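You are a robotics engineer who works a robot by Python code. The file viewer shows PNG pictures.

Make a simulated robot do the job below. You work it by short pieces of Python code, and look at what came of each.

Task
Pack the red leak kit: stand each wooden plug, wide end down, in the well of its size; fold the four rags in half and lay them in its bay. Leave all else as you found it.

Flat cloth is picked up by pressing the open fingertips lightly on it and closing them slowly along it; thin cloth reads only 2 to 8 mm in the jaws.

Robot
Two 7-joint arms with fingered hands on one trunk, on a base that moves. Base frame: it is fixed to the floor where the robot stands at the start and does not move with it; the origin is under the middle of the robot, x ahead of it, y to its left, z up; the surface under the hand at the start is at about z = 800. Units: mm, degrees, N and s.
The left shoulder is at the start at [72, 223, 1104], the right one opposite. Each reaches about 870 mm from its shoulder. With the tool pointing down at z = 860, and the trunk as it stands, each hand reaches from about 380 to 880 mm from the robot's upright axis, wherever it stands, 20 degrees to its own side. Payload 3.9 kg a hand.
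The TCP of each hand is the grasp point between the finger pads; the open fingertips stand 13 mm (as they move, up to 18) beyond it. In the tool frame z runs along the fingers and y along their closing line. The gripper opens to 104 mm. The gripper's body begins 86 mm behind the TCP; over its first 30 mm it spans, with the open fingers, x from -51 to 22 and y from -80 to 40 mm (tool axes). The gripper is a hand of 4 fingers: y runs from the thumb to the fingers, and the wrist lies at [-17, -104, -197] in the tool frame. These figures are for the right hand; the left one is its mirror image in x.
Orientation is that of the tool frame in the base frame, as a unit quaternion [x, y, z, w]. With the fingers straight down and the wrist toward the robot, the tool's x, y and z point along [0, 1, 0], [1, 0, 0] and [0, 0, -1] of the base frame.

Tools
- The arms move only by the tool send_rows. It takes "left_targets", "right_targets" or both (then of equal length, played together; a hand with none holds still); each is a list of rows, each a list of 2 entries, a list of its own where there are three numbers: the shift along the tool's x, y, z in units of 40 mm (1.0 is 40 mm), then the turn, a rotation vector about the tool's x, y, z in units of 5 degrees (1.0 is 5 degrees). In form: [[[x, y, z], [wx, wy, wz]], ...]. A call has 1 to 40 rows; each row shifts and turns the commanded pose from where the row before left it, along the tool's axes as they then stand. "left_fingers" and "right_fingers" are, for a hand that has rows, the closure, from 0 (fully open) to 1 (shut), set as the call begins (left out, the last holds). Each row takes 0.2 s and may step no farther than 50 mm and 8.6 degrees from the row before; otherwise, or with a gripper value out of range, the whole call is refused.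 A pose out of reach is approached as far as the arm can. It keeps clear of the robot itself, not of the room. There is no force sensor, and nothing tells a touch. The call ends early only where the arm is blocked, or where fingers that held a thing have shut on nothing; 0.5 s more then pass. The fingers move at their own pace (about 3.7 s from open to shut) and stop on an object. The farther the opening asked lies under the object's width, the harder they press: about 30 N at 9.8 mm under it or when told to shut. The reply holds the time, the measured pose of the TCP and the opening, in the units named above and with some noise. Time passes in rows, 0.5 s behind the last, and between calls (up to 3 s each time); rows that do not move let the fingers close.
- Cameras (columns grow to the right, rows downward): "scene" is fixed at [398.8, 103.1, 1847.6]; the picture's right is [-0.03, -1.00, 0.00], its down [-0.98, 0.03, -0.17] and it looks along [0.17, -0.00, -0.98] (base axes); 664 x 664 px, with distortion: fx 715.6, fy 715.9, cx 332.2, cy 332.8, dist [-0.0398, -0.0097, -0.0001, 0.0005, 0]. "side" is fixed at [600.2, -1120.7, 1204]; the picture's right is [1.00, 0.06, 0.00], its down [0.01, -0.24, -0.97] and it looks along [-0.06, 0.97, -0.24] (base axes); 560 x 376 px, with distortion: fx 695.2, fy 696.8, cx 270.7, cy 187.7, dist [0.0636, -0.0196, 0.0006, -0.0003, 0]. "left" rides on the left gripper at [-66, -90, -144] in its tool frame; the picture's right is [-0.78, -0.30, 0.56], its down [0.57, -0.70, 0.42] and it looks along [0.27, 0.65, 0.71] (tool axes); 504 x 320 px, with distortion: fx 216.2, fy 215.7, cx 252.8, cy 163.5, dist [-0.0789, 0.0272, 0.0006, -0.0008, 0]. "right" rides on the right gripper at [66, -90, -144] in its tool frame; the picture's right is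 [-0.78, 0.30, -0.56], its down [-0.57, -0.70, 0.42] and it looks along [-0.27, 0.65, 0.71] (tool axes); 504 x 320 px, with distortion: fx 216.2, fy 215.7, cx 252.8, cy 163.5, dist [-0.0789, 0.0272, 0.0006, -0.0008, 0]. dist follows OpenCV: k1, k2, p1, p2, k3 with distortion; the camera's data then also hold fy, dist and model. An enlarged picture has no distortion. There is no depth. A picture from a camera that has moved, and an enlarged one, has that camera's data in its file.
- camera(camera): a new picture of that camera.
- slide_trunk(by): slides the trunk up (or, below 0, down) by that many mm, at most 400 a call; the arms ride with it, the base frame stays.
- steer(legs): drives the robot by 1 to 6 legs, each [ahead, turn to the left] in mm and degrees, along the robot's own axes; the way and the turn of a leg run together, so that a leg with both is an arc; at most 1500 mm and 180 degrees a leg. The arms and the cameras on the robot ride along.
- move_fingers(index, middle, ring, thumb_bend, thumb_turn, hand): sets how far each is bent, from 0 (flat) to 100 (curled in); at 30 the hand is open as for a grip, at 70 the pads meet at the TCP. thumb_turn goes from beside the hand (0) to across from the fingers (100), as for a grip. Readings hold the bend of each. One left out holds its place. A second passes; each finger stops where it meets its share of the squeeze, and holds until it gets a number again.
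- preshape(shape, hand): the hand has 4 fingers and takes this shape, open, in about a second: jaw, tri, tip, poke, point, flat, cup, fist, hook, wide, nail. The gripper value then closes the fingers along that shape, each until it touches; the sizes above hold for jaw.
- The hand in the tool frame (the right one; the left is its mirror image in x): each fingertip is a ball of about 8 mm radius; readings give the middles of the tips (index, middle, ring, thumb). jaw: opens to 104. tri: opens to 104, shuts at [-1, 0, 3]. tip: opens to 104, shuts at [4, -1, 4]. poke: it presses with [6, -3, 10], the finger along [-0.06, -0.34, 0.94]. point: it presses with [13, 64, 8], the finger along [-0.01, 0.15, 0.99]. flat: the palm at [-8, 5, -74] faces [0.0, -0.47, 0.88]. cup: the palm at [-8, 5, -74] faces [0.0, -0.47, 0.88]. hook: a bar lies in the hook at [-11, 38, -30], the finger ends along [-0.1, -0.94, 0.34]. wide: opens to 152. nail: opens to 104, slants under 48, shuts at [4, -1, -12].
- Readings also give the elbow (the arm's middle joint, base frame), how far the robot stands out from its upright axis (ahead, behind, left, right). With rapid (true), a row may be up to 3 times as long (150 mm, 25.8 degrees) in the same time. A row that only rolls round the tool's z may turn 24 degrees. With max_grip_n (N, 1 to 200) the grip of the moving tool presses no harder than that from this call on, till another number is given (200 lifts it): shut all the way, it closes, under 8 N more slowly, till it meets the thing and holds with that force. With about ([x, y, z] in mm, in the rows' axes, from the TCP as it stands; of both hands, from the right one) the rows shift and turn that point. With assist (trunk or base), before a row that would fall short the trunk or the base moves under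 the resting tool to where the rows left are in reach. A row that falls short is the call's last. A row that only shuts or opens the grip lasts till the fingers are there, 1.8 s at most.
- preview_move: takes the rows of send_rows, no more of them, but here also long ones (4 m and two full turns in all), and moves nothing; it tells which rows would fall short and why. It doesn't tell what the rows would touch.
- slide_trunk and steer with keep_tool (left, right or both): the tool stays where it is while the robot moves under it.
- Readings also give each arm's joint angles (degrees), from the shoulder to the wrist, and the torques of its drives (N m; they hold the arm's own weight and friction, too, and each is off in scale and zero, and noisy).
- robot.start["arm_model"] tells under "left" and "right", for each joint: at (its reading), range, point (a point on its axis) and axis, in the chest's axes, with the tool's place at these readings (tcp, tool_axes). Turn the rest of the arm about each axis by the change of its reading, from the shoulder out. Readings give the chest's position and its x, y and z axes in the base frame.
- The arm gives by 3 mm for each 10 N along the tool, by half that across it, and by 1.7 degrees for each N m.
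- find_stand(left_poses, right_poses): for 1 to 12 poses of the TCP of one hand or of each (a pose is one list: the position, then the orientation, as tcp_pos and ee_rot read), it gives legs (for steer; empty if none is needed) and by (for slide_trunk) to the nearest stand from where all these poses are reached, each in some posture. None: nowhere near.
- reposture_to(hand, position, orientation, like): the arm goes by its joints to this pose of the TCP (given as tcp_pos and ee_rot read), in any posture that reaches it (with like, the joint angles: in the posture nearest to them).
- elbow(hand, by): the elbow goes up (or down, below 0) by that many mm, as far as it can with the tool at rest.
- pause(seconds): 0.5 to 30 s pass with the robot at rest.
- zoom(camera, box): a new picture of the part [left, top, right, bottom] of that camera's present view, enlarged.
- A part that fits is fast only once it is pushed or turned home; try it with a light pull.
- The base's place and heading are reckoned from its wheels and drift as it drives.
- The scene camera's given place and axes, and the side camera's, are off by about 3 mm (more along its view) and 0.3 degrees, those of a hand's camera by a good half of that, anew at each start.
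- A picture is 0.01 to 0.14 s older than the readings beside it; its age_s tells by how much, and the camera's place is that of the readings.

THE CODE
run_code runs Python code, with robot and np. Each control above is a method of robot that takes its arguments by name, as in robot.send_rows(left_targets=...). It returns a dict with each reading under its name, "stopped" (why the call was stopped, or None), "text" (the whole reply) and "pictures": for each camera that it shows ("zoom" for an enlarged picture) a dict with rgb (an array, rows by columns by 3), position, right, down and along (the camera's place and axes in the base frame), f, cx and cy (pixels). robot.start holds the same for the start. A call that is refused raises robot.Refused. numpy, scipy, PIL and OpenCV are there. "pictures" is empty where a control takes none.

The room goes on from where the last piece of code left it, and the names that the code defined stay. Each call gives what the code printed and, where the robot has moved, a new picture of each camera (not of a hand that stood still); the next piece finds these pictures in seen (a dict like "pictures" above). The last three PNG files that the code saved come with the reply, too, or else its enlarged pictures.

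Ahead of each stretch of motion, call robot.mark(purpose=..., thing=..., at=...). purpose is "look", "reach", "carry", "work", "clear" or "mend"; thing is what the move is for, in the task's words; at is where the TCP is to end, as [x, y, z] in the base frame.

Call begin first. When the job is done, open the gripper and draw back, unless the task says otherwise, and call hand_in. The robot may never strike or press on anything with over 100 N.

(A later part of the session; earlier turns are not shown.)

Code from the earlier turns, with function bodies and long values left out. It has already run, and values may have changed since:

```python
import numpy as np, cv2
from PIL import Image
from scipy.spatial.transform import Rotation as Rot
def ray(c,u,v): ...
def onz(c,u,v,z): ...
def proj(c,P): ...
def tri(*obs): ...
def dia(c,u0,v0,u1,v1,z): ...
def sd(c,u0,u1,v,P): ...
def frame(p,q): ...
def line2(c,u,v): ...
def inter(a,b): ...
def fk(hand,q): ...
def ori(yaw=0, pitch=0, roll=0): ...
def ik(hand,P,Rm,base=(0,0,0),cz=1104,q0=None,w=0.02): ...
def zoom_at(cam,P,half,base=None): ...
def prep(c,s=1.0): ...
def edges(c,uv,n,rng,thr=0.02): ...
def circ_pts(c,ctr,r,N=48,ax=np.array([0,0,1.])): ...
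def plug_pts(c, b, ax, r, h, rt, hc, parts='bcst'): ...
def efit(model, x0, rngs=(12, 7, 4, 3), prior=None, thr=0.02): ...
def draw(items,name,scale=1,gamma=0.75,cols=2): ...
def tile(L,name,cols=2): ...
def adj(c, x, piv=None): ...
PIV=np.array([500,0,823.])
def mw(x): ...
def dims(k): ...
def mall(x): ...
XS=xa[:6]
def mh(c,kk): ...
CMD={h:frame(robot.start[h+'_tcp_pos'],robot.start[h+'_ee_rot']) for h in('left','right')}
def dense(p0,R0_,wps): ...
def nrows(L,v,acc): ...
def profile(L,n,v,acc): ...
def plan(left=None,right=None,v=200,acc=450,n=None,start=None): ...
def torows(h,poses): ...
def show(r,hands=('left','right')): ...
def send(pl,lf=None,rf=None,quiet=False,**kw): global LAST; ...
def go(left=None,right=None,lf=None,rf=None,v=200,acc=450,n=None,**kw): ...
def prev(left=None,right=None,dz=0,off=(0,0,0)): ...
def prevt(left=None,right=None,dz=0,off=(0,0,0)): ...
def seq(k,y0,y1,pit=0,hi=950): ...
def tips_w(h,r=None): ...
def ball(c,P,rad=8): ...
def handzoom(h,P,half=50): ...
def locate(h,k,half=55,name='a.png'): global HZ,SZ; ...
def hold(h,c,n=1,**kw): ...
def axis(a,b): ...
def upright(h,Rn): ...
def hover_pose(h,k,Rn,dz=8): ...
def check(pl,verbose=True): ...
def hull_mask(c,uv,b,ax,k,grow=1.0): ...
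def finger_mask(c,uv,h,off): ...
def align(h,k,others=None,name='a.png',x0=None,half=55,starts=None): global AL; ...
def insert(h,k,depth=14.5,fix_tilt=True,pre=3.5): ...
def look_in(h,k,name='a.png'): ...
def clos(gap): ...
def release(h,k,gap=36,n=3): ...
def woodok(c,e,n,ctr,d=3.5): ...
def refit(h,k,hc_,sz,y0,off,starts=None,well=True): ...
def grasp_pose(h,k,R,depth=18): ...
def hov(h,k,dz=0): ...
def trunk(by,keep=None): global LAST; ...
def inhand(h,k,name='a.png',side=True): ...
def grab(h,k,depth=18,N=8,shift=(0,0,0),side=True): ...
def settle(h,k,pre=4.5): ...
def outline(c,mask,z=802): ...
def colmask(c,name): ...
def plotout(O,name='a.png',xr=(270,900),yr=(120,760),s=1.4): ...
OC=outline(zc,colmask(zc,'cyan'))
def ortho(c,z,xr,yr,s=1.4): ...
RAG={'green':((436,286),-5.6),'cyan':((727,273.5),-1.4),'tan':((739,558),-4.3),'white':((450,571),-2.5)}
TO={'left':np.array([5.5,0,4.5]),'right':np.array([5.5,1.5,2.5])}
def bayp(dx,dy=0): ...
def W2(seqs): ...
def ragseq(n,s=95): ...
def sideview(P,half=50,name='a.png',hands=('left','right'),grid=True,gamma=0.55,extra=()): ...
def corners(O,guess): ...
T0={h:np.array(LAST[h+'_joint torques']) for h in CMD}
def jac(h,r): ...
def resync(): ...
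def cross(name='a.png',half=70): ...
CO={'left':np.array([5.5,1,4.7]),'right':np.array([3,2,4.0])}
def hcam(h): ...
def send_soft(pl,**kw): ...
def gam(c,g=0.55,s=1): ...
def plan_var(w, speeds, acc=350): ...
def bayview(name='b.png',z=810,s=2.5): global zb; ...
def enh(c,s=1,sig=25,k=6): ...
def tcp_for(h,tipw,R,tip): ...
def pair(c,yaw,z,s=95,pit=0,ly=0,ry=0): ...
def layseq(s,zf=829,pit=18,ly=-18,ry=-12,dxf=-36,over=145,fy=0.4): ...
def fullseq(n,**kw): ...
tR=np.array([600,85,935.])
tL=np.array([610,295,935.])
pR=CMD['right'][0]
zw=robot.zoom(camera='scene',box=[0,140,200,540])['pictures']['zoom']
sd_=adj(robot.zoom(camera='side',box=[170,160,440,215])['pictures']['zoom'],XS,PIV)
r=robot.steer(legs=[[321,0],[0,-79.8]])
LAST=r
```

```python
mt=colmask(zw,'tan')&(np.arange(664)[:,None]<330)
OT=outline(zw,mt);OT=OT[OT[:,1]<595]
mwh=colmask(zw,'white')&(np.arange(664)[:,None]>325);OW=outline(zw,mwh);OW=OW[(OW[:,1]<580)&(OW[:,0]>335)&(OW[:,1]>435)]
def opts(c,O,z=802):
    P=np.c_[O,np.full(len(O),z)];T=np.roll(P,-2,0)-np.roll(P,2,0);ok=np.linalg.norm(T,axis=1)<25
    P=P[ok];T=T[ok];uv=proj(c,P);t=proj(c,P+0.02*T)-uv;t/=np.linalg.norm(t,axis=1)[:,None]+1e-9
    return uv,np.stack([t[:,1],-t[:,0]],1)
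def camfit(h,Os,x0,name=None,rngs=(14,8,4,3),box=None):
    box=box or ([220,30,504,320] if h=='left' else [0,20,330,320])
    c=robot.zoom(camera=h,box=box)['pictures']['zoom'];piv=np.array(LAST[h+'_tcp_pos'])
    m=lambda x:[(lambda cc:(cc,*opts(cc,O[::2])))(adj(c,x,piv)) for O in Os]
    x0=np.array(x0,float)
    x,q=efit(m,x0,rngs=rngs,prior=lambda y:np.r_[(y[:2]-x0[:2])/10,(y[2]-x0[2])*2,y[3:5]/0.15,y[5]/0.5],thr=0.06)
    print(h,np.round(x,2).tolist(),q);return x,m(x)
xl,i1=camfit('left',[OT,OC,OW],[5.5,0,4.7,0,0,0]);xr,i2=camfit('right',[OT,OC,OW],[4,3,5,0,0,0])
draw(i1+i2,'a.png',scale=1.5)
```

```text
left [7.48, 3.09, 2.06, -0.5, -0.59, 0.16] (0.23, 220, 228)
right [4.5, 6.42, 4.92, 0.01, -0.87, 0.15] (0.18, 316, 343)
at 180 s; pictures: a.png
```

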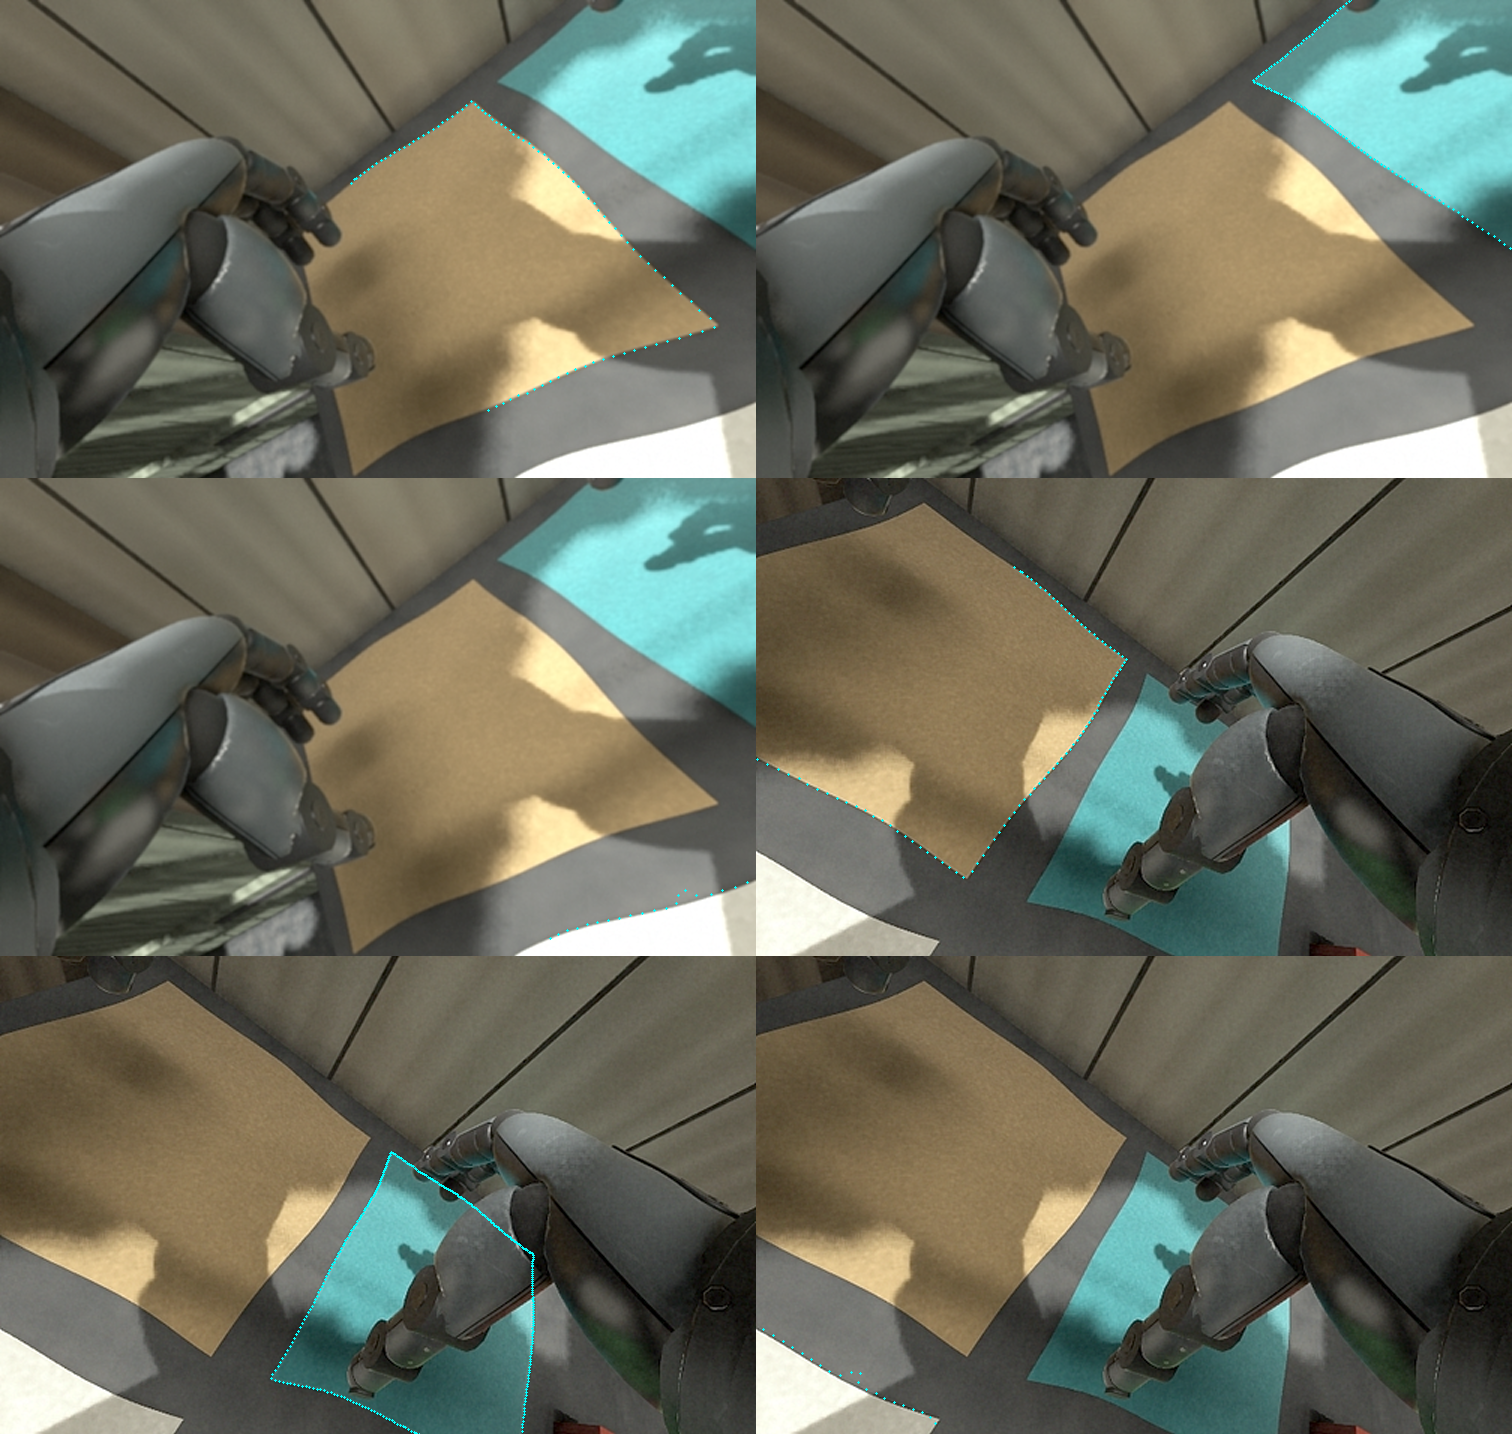

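```python
cL=i1[0][0];cR=i2[0][0]
print('near-left',onz(cL,355/1.5,475/1.5,802),'far-left',onz(cR,168/1.5,25/1.5,802),'left edge',onz(cL,318/1.5,340/1.5,802),onz(cR,0,77/1.5,802))
TO['left']=np.array([7,2.5,4.0]);TO['right']=np.array([4.5,4.5,3.5])
RAG['tan']=((737,561),-4.4)
c,y=RAG['tan'];hv=pair(c,y,838+60,s=94)
pl=plan(left=[hv['left']],right=[hv['right']],v=100,n=10)
w=W2(fullseq('tan'));print(prevt(left=w['left'],right=w['right'],dz=-60))
if check(pl):
    robot.mark(purpose='reach',thing='tan rag',at=(hv['right'][0]-[0,0,60]).round().tolist())
    send(pl,rf=clos(50),lf=clos(50),quiet=True);r=trunk(-60);print(r['left_fingertips'],r['right_fingertips'])
    c1=sideview([737,560,835],46)
```

```text
near-left [619.8 694.4 802. ] far-left [869.9 674.3 802. ] left edge [727.8 686.7 802. ] [728.1 685.9 802. ]
every row is in reach
left tcp [737.2 652.8 835.6] err [-0.   0.6  1.6] rot [-0.2  0.1  0.3] gap 51.1 q [29, 49, -23, 88, 44, -62, 20] elb [289, 726, 991]
right tcp [725.7 462.9 835.9] err [0.4 0.1 1.4] rot [ 0.1 -0.1  0.1] gap 51.7 q [90, 0, -87, 33, -116, 59, -115] elb [417, 195, 1129]
t 184.4 chest [59.5, 306.9, 1142.4] stopped None
[[-10.0, 32.7, 4.1], [11.2, 34.1, 4.3], [30.2, -6.8, -54.7], [0.6, -35.0, 3.0]] [[9.9, 33.9, 3.3], [-10.6, 33.4, 3.4], [-29.6, -6.7, -54.0], [-0.5, -34.0, 2.9]]
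at 184 s; pictures: scene, right, left, side, a.png
```

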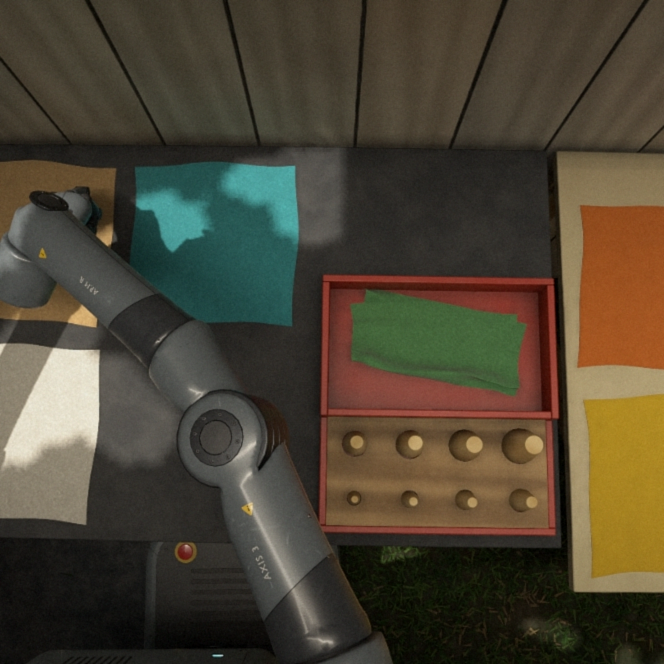

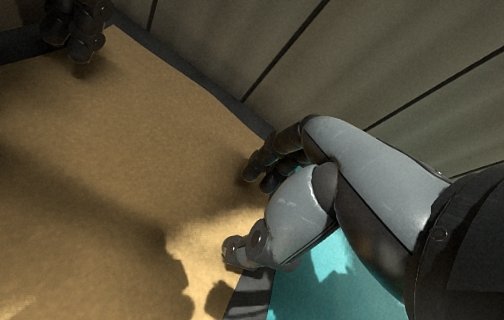

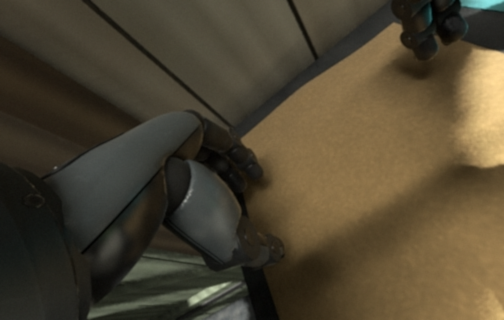

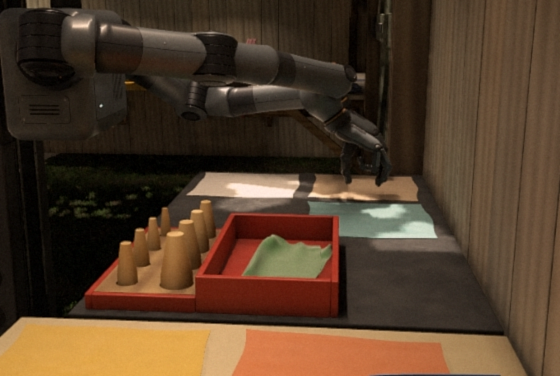

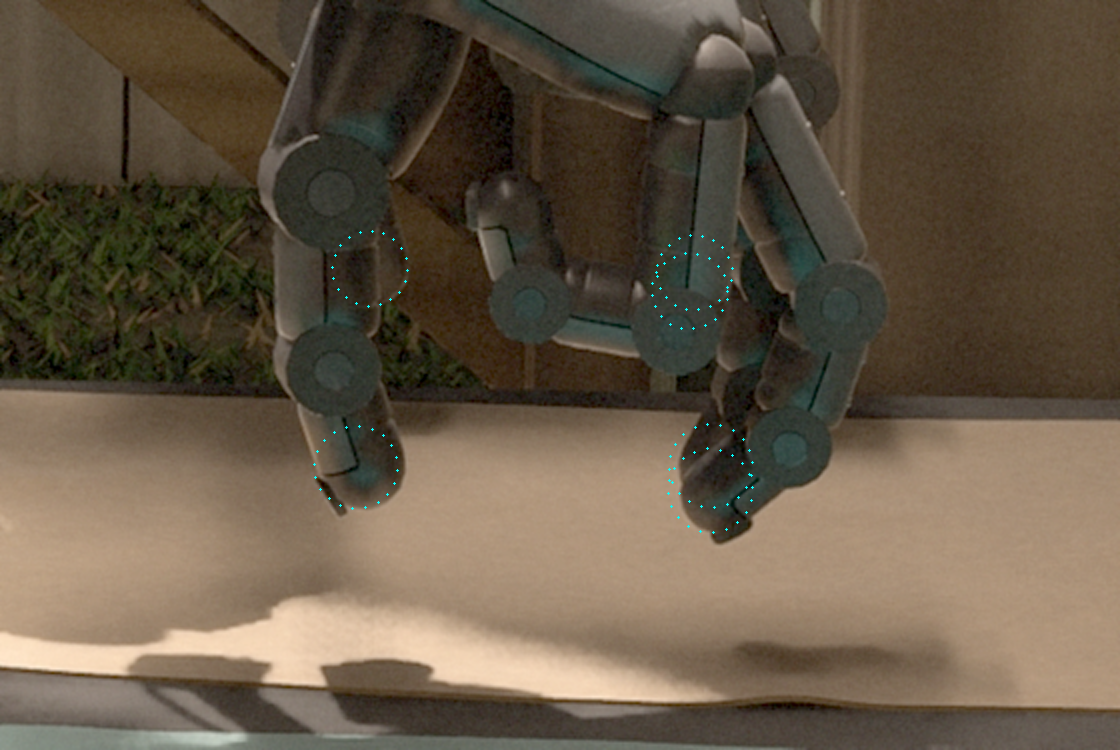

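```python
def errs(r=None):
    r=r or LAST;o={}
    for h in CMD:
        p,R=frame(r[h+'_tcp_pos'],r[h+'_ee_rot']);o[h]=np.r_[p-CMD[h][0],np.degrees(Rot.from_matrix(R@CMD[h][1].T).as_rotvec())]
    return o
def press(n,zt={'left':810.7,'right':811.5},pit={'left':-0.7,'right':-0.2},s=94):
    global E0,T0
    c,y=RAG[n];g=pair(c,y,0,s=s);E0=errs();T0={h:np.array(LAST[h+'_joint torques']) for h in CMD};w={}
    for h in CMD: w[h]=[(np.r_[g[h][0][:2]-E0[h][:2],zt[h]-TO[h][2]-E0[h][2]],ori(y,pit[h]))]
    robot.mark(purpose='reach',thing=n+' rag',at=w['right'][0][0].round().tolist())
    r=go(left=w['left'],right=w['right'],v=50,acc=150,quiet=True);report()
def report():
    e=errs()
    for h in CMD:
        dt=np.array(LAST[h+'_joint torques'])-T0[h]
        print(h,'true',np.array(LAST[h+'_tcp_pos'])+TO[h],'gives',e[h]-E0[h],'F~',-np.linalg.lstsq(jac(h,LAST),dt,rcond=None)[0],'gap',LAST[h+'_finger_gap'],LAST[h+'_fingertips'])
press('tan');cross(half=70)
```

```text
left true [744.1 654.5 810.8] gives [-0.1 -0.2  0.1  0.3 -0.4 -0.3] F~ [ 3.6  0.7 -0.6] gap 51.4 [[-10.0, 32.7, 4.1], [11.2, 34.1, 4.3], [30.2, -6.8, -54.7], [0.6, -35.0, 3.0]]
right true [729.2 466.7 812.8] gives [-0.6 -0.6  1.3 -0.1 -0.3  0.1] F~ [ 1.8 -0.3  3.3] gap 51.7 [[9.9, 33.9, 3.3], [-10.6, 33.4, 3.4], [-29.6, -6.7, -54.0], [-0.5, -34.0, 2.9]]
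at 186 s; pictures: scene, right, left, side, a.png
```

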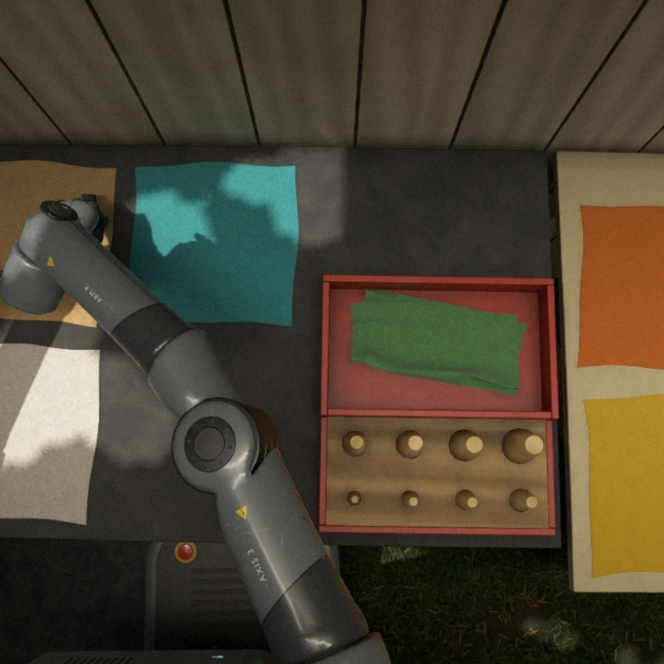

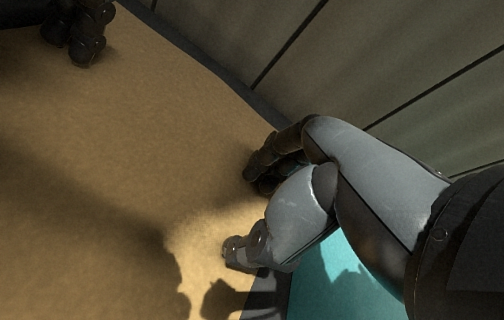

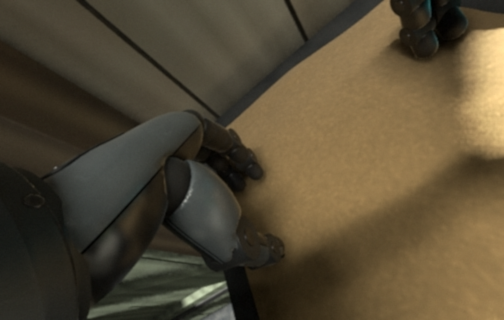

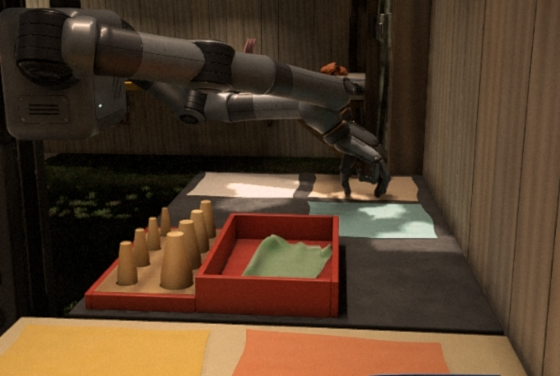

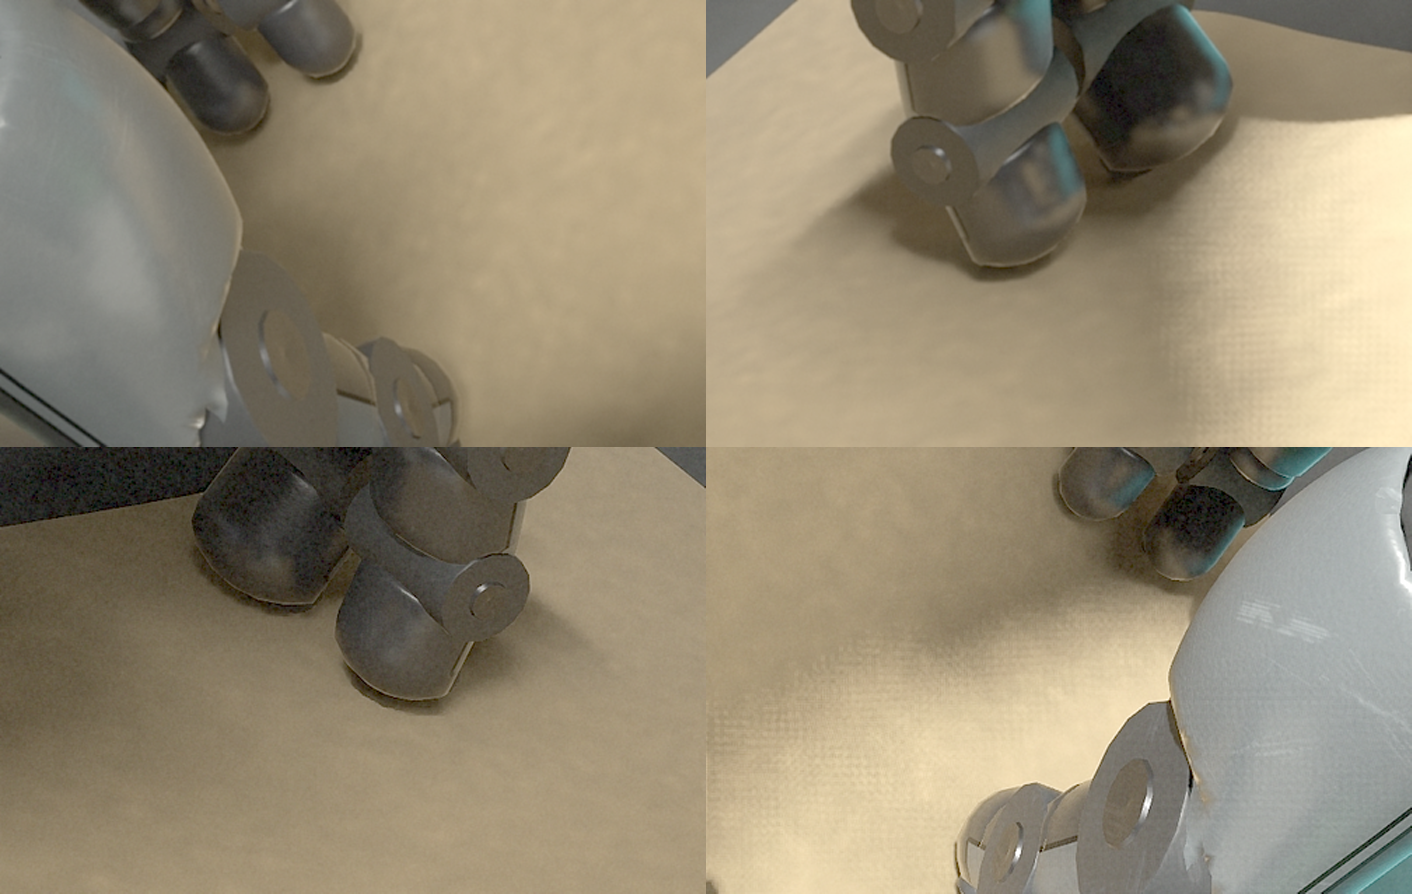

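```python
def nudge(dl=0,dr=0,pl_=0,pr_=0):
    pl={}
    for h,dz,dp in(('left',dl,pl_),('right',dr,pr_)):
        p,R=CMD[h];pl[h]=[(p+[0,0,dz],R@Rot.from_rotvec(np.radians([-dp,0,0])).as_matrix())]
    send(pl,quiet=True);report()
print(np.degrees(Rot.from_matrix((ori(0,0)@Rot.from_rotvec(np.radians([-1,0,0])).as_matrix()).T@ori(0,1)).magnitude()))
nudge(-2.0,-0.8,0.3,0.5)
```

```text
0.0
left true [743.9 654.6 810.5] gives [-0.3 -0.1  1.8  0.5 -0.3 -0.3] F~ [1.7 0.9 2.5] gap 51.4 [[-10.0, 32.7, 4.1], [11.2, 34.1, 4.3], [30.2, -6.8, -54.7], [0.6, -35.0, 3.0]]
right true [729.4 466.3 813.2] gives [-0.4 -1.   2.5  0.   0.1 -0.3] F~ [ 1.8 -0.3  5.8] gap 52.4 [[9.9, 33.9, 3.3], [-10.6, 33.4, 3.4], [-29.6, -6.7, -54.0], [-0.5, -34.0, 2.9]]
at 187 s; pictures: scene, side
```

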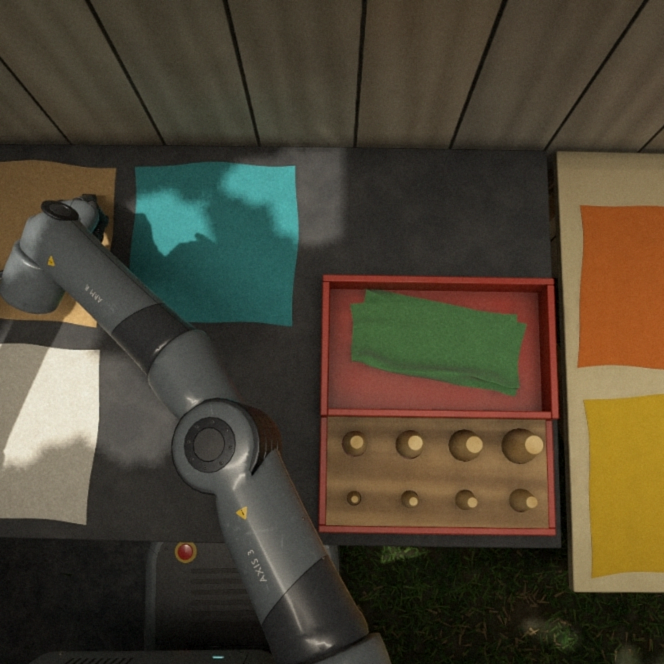

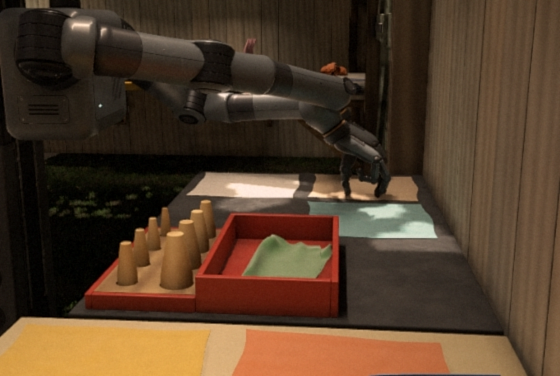

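```python
import inspect
CO['left']=np.array([7.5,3,3.5]);CO['right']=np.array([4.5,6.4,4.9])
cl=hcam('left');cr=hcam('right');sc=robot.camera(camera='scene')['pictures']['scene']
ims=[ortho(c,802,(570,900),(400,720),1.5) for c in(cl,cr,sc)]
Image.fromarray(np.hstack(ims)).save('b.png');cross()
for h in CMD: print(h,tips_w(h)+TO[h])
print(OT)
```

```text
left [[775.7 642.1 806.2]
 [778.7 663.1 806.1]
 [739.7 685.  865.4]
 [709.  657.9 807.7]]
right [[764.  473.4 810.1]
 [761.9 453.  809.9]
 [720.1 437.3 867.1]
 [695.5 468.5 810.2]]
[[870.8 573.3]
 [869.9 576.1]
 [869.9 578.9]
 [870.  581.8]
 [870.1 584.6]
 [870.2 587.5]
 [870.2 590.3]
 [869.3 593.1]
 [618.6 593.7]
 [618.5 591. ]
 [617.5 588.2]
 [617.4 585.5]
 [616.4 582.7]
 [616.4 580. ]
 [616.3 577.3]
 [616.2 574.5]
 [616.1 571.8]
 [616.1 569.1]
 [616.  566.4]
 [615.9 563.6]
 [615.9 560.9]
 [615.8 558.2]
 [614.8 555.4]
 [614.7 552.7]
 [614.6 550. ]
 [614.6 547.2]
 [614.5 544.5]
 [614.4 541.8]
 [614.3 539.1]
 [614.3 536.3]
 [614.2 533.6]
 [614.1 530.9]
 [614.1 528.2]
 [614.  525.5]
 [613.9 522.7]
 [613.8 520. ]
 [612.8 517.2]
 [612.8 514.5]
 [612.7 511.8]
 [611.7 509. ]
 [611.6 506.3]
 [611.5 503.6]
 [610.5 500.8]
 [610.5 498.1]
 [609.5 495.3]
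 [609.4 492.6]
 [608.4 489.9]
 [608.3 487.1]
 [607.3 484.4]
 [607.3 481.7]
 [606.3 478.9]
 [606.2 476.2]
 [605.2 473.4]
 [605.1 470.7]
 [604.1 468. ]
 [603.1 465.2]
 [603.1 462.5]
 [603.  459.8]
 [602.  457. ]
 [601.9 454.3]
 [600.9 451.6]
 [602.7 449.8]
 [605.5 449. ]
 [608.2 449.1]
 [611.  449.2]
 [613.8 448.3]
 [616.5 448.4]
 [619.3 448.5]
 [622.1 448.6]
 [624.9 447.8]
 [627.7 447.8]
 [630.5 447.9]
 [633.2 447.1]
 [636.  447.2]
 [638.8 447.3]
 [641.6 446.4]
 [644.4 446.5]
 [647.2 445.7]
 [650.  445.8]
 [652.8 444.9]
 [655.6 445. ]
 [658.4 444.2]
 [661.3 444.3]
 [664.1 443.4]
 [666.9 442.6]
 [669.7 442.7]
 [672.5 441.9]
 [675.3 441. ]
 [678.2 441.1]
 [681.  440.3]
 [683.8 439.4]
 [686.6 438.6]
 [689.5 438.7]
 [692.3 437.8]
 [695.1 437. ]
 [698.  437.1]
 [700.8 436.2]
 [703.6 435.4]
 [706.5 435.5]
 [709.3 434.6]
 [712.2 433.8]
 [715.  433. ]
 [717.9 433. ]
 [720.8 432.2]
 [723.6 432.3]
 [726.5 431.4]
 [729.4 431.5]
 [732.3 431.6]
 [735.1 430.7]
 [738.  430.8]
 [740.9 430.9]
 [743.8 430. ]
 [746.7 430.1]
 [749.6 429.3]
 [752.5 429.3]
 [755.4 429.4]
 [758.3 429.5]
 [761.2 429.6]
 [764.2 429.6]
 [767.  428.8]
 [770.  428.9]
 [772.9 428.9]
 [775.8 430. ]
 [778.8 430. ]
 [781.7 430.1]
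 [784.7 430.2]
 [787.6 430.3]
 [790.5 429.4]
 [793.5 429.5]
 [796.4 429.6]
 [799.4 429.7]
 [802.3 429.7]
 [805.3 429.8]
 [808.2 429.9]
 [811.2 430. ]
 [814.1 430. ]
 [817.1 430.1]
 [820.1 429.3]
 [823.  429.3]
 [826.  429.4]
 [829.  429.5]
 [832.  429.6]
 [834.9 428.7]
 [837.9 428.8]
 [840.9 428.9]
 [843.9 428. ]
 [846.9 428.1]
 [849.9 428.2]
 [852.9 428.2]
 [852.9 431.1]
 [853.  433.9]
 [853.1 436.7]
 [853.2 439.6]
 [853.2 442.4]
 [853.3 445.2]
 [853.4 448.1]
 [853.5 450.9]
 [853.5 453.7]
 [853.6 456.6]
 [853.7 459.4]
 [854.8 462.2]
 [854.8 465.1]
 [854.9 467.9]
 [855.  470.7]
 [856.1 473.6]
 [856.2 476.4]
 [856.2 479.3]
 [857.3 482.1]
 [857.4 485. ]
 [857.5 487.8]
 [858.5 490.7]
 [858.6 493.5]
 [859.7 496.4]
 [859.8 499.2]
 [860.8 502.1]
 [860.9 504.9]
 [862.  507.8]
 [862.1 510.6]
 [863.2 513.5]
 [864.2 516.4]
 [864.3 519.2]
 [865.4 522.1]
 [865.5 524.9]
 [866.5 527.8]
 [866.6 530.6]
 [867.7 533.5]
 [867.8 536.3]
 [868.9 539.2]
 [868.9 542.1]
 [869.  544.9]
 [869.1 547.7]
 [870.2 550.6]
 [870.2 553.5]
 [870.3 556.3]
 [870.4 559.1]
 [870.5 562. ]
 [870.6 564.8]
 [870.6 567.6]
 [870.7 570.5]]
at 187 s; pictures: b.png, a.png
```

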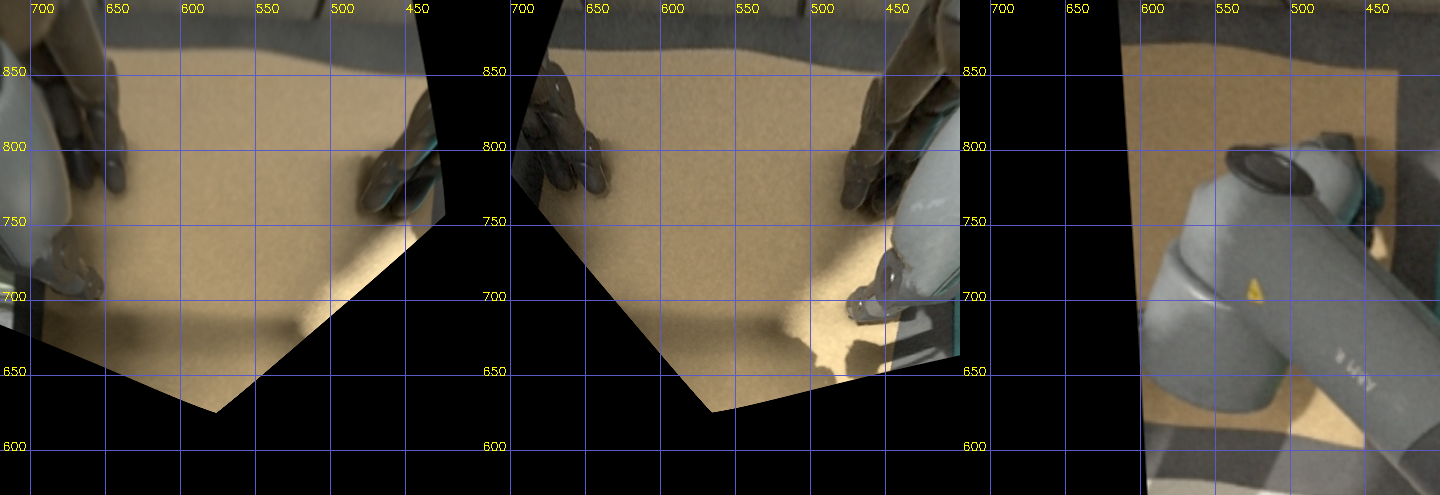

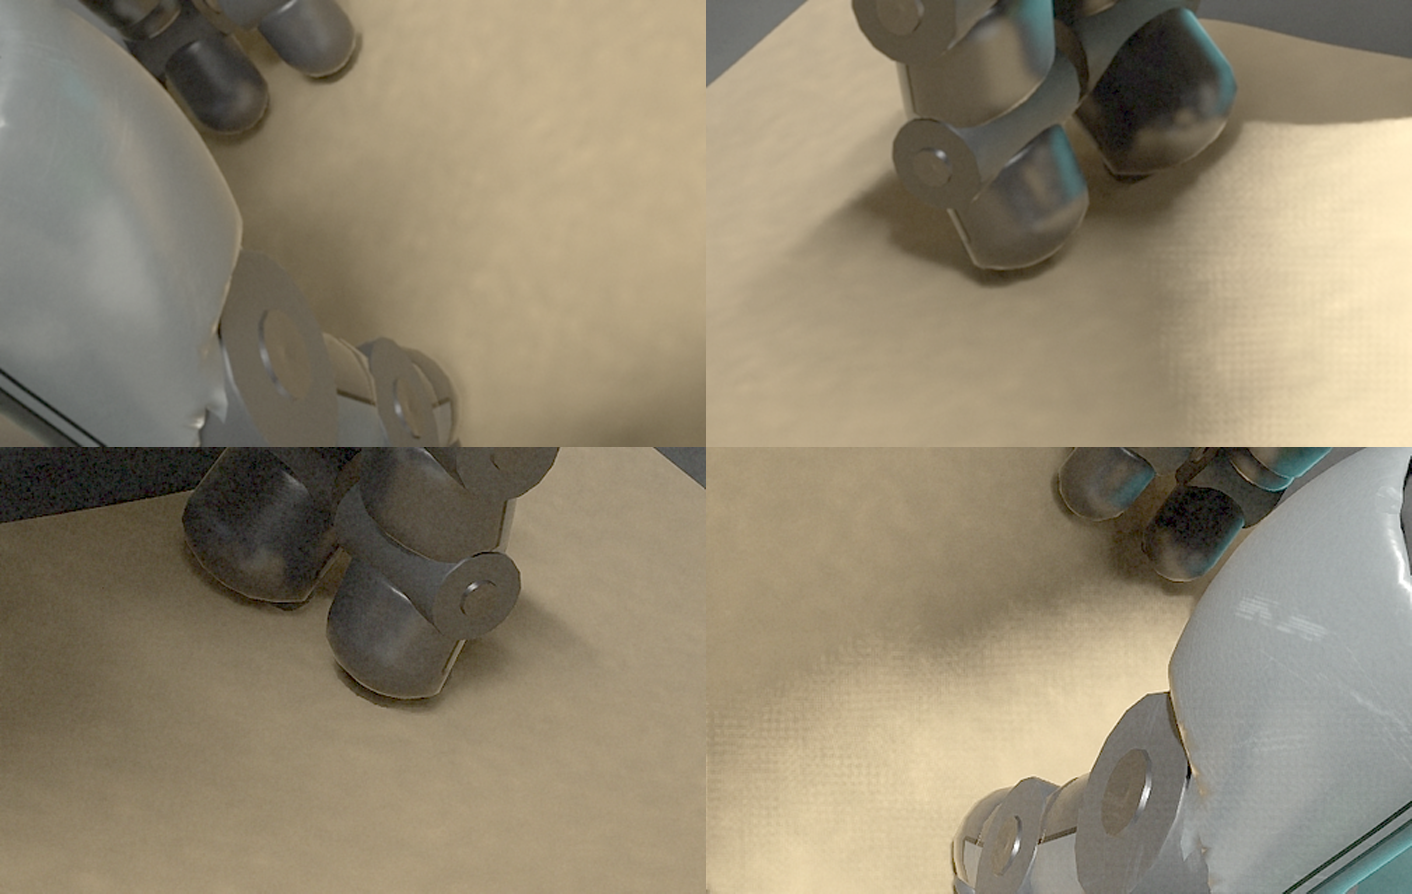

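```python
robot.mark(purpose='work',thing='tan rag',at=CMD['right'][0].round().tolist())
r=send_soft({h:[CMD[h]]*9 for h in CMD},lf=1.0,rf=1.0,max_grip_n=20);report()
cl=hcam('left');cr=hcam('right');sc=robot.camera(camera='scene')['pictures']['scene']
ims=[ortho(c,802,(570,900),(400,720),1.5) for c in(cl,cr,sc)]
Image.fromarray(np.hstack(ims)).save('b.png');cross()
```

```text
left tcp [736.6 650.7 808.1] err [-0.6 -0.9  5. ] rot [ 0.1 -0.2 -0.2] gap 0.6 q [28, 48, -25, 85, 43, -60, 19] elb [288, 720, 983]
right tcp [722.5 463.3 808.5] err [-2.4  0.6  2.7] rot [ 0.3  0.  -0.2] gap 4.4 q [87, -3, -88, 29, -116, 56, -114] elb [410, 205, 1113]
t 191.1 chest [57.8, 306.7, 1142.5] stopped None
left true [743.6 653.2 812.1] gives [-0.6 -1.5  3.4  0.3 -0.2 -0.5] F~ [-2.4 -0.9  6.6] gap 0.6 [[-7.9, 9.0, 2.8], [10.5, 5.9, 3.6], [29.9, -4.7, -64.5], [-1.3, -3.9, 1.6]]
right true [727.  467.8 812. ] gives [-2.8  0.5  1.3  0.2  0.1 -0.3] F~ [-0.7  2.1  2.9] gap 4.4 [[6.5, 1.1, 3.7], [-10.4, 7.3, -0.5], [-29.9, -4.2, -64.5], [-0.8, -12.1, 1.8]]
at 191 s; pictures: scene, right, left, side, b.png, a.png
```

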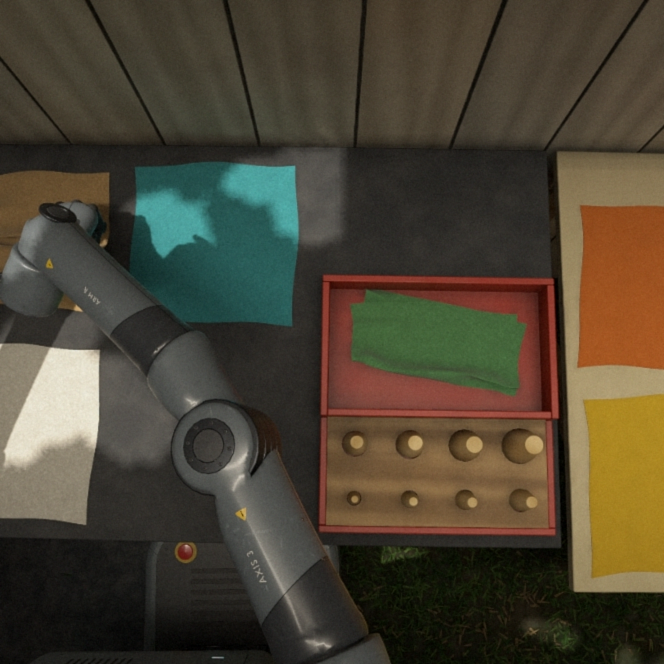

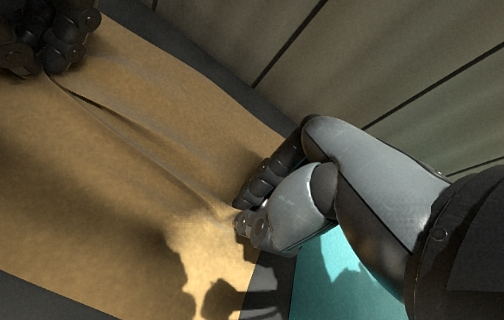

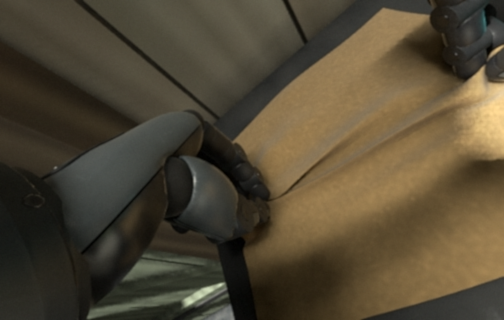

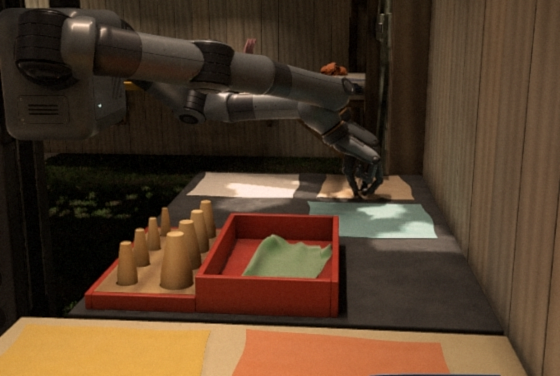

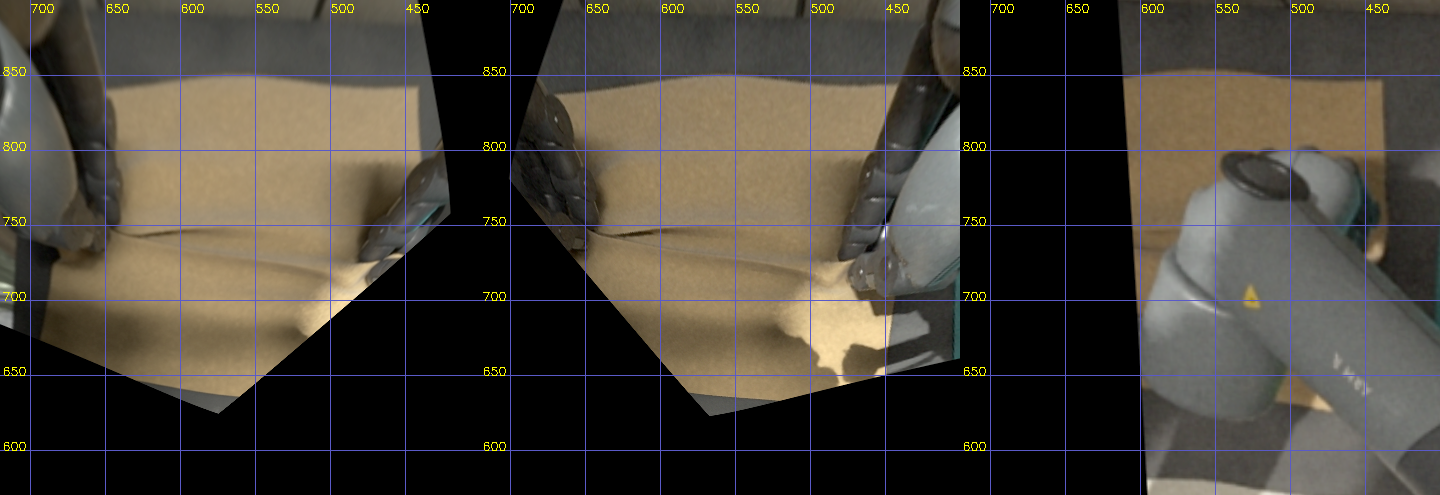

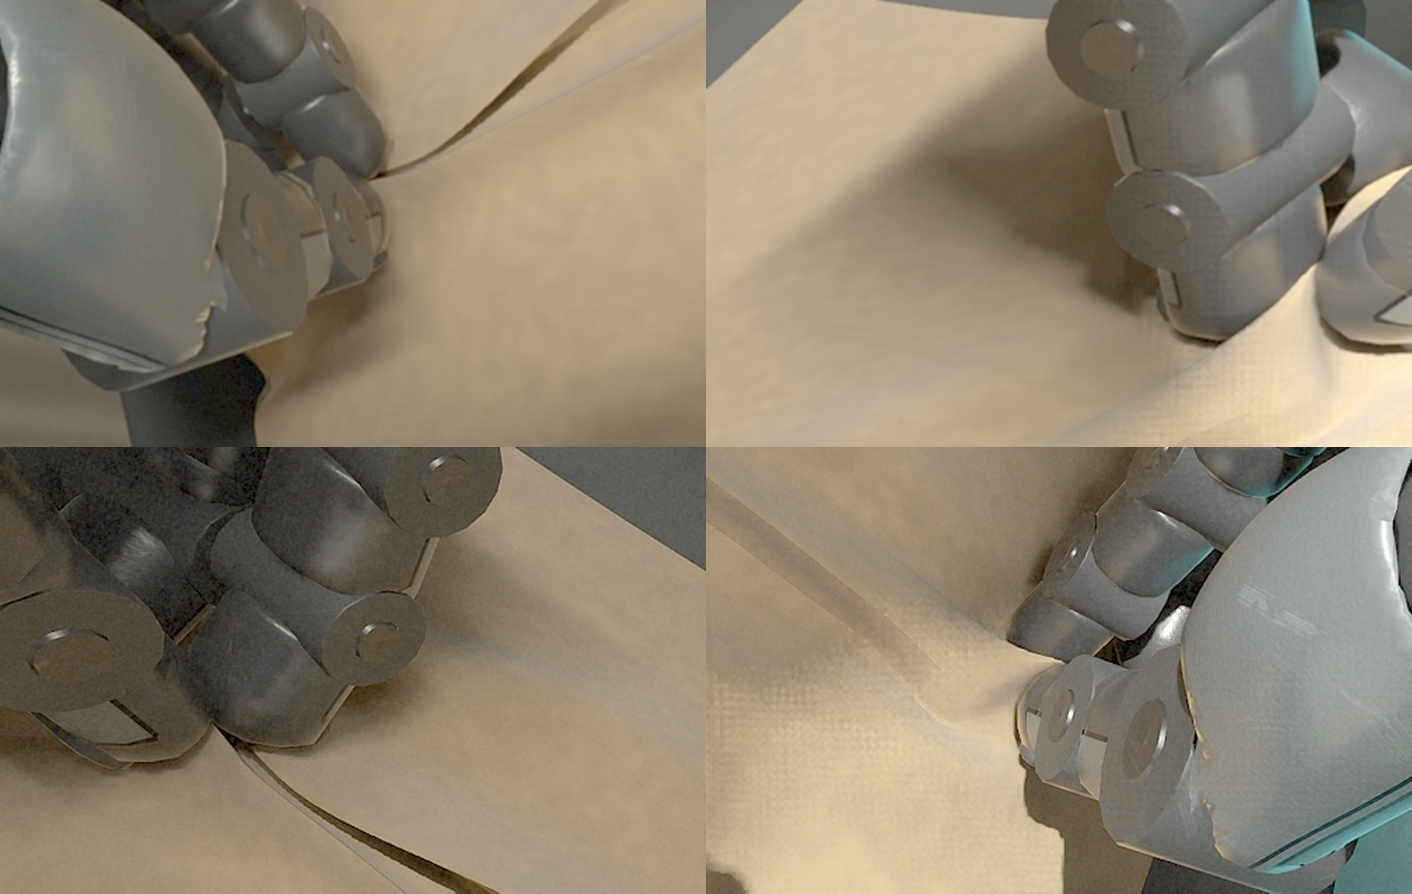

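```python
pl_=np.array(LAST['left_tcp_pos']);pr_=np.array(LAST['right_tcp_pos'])
a=zoom_at('right',pl_+[0,0,-8],42);b=zoom_at('left',pl_+[0,-15,-10],42);c=zoom_at('left',pr_+[0,0,-8],42);d=zoom_at('right',pr_+[0,10,-10],42)
tile([cv2.resize(np.clip((i['rgb']/255)**0.5*255,0,255).astype(np.uint8),None,fx=1.4,fy=1.4,interpolation=cv2.INTER_CUBIC) for i in(a,b,c,d)],'a.png')
zs=robot.zoom(camera='scene',box=[0,150,180,330])['pictures']['zoom']
Image.fromarray(ortho(zs,802,(590,880),(400,640),3)).save('b.png')
sideview((pl_+pr_)/2,45,'c.png',hands=())
```

```text
at 191 s; pictures: a.png, b.png, c.png
```

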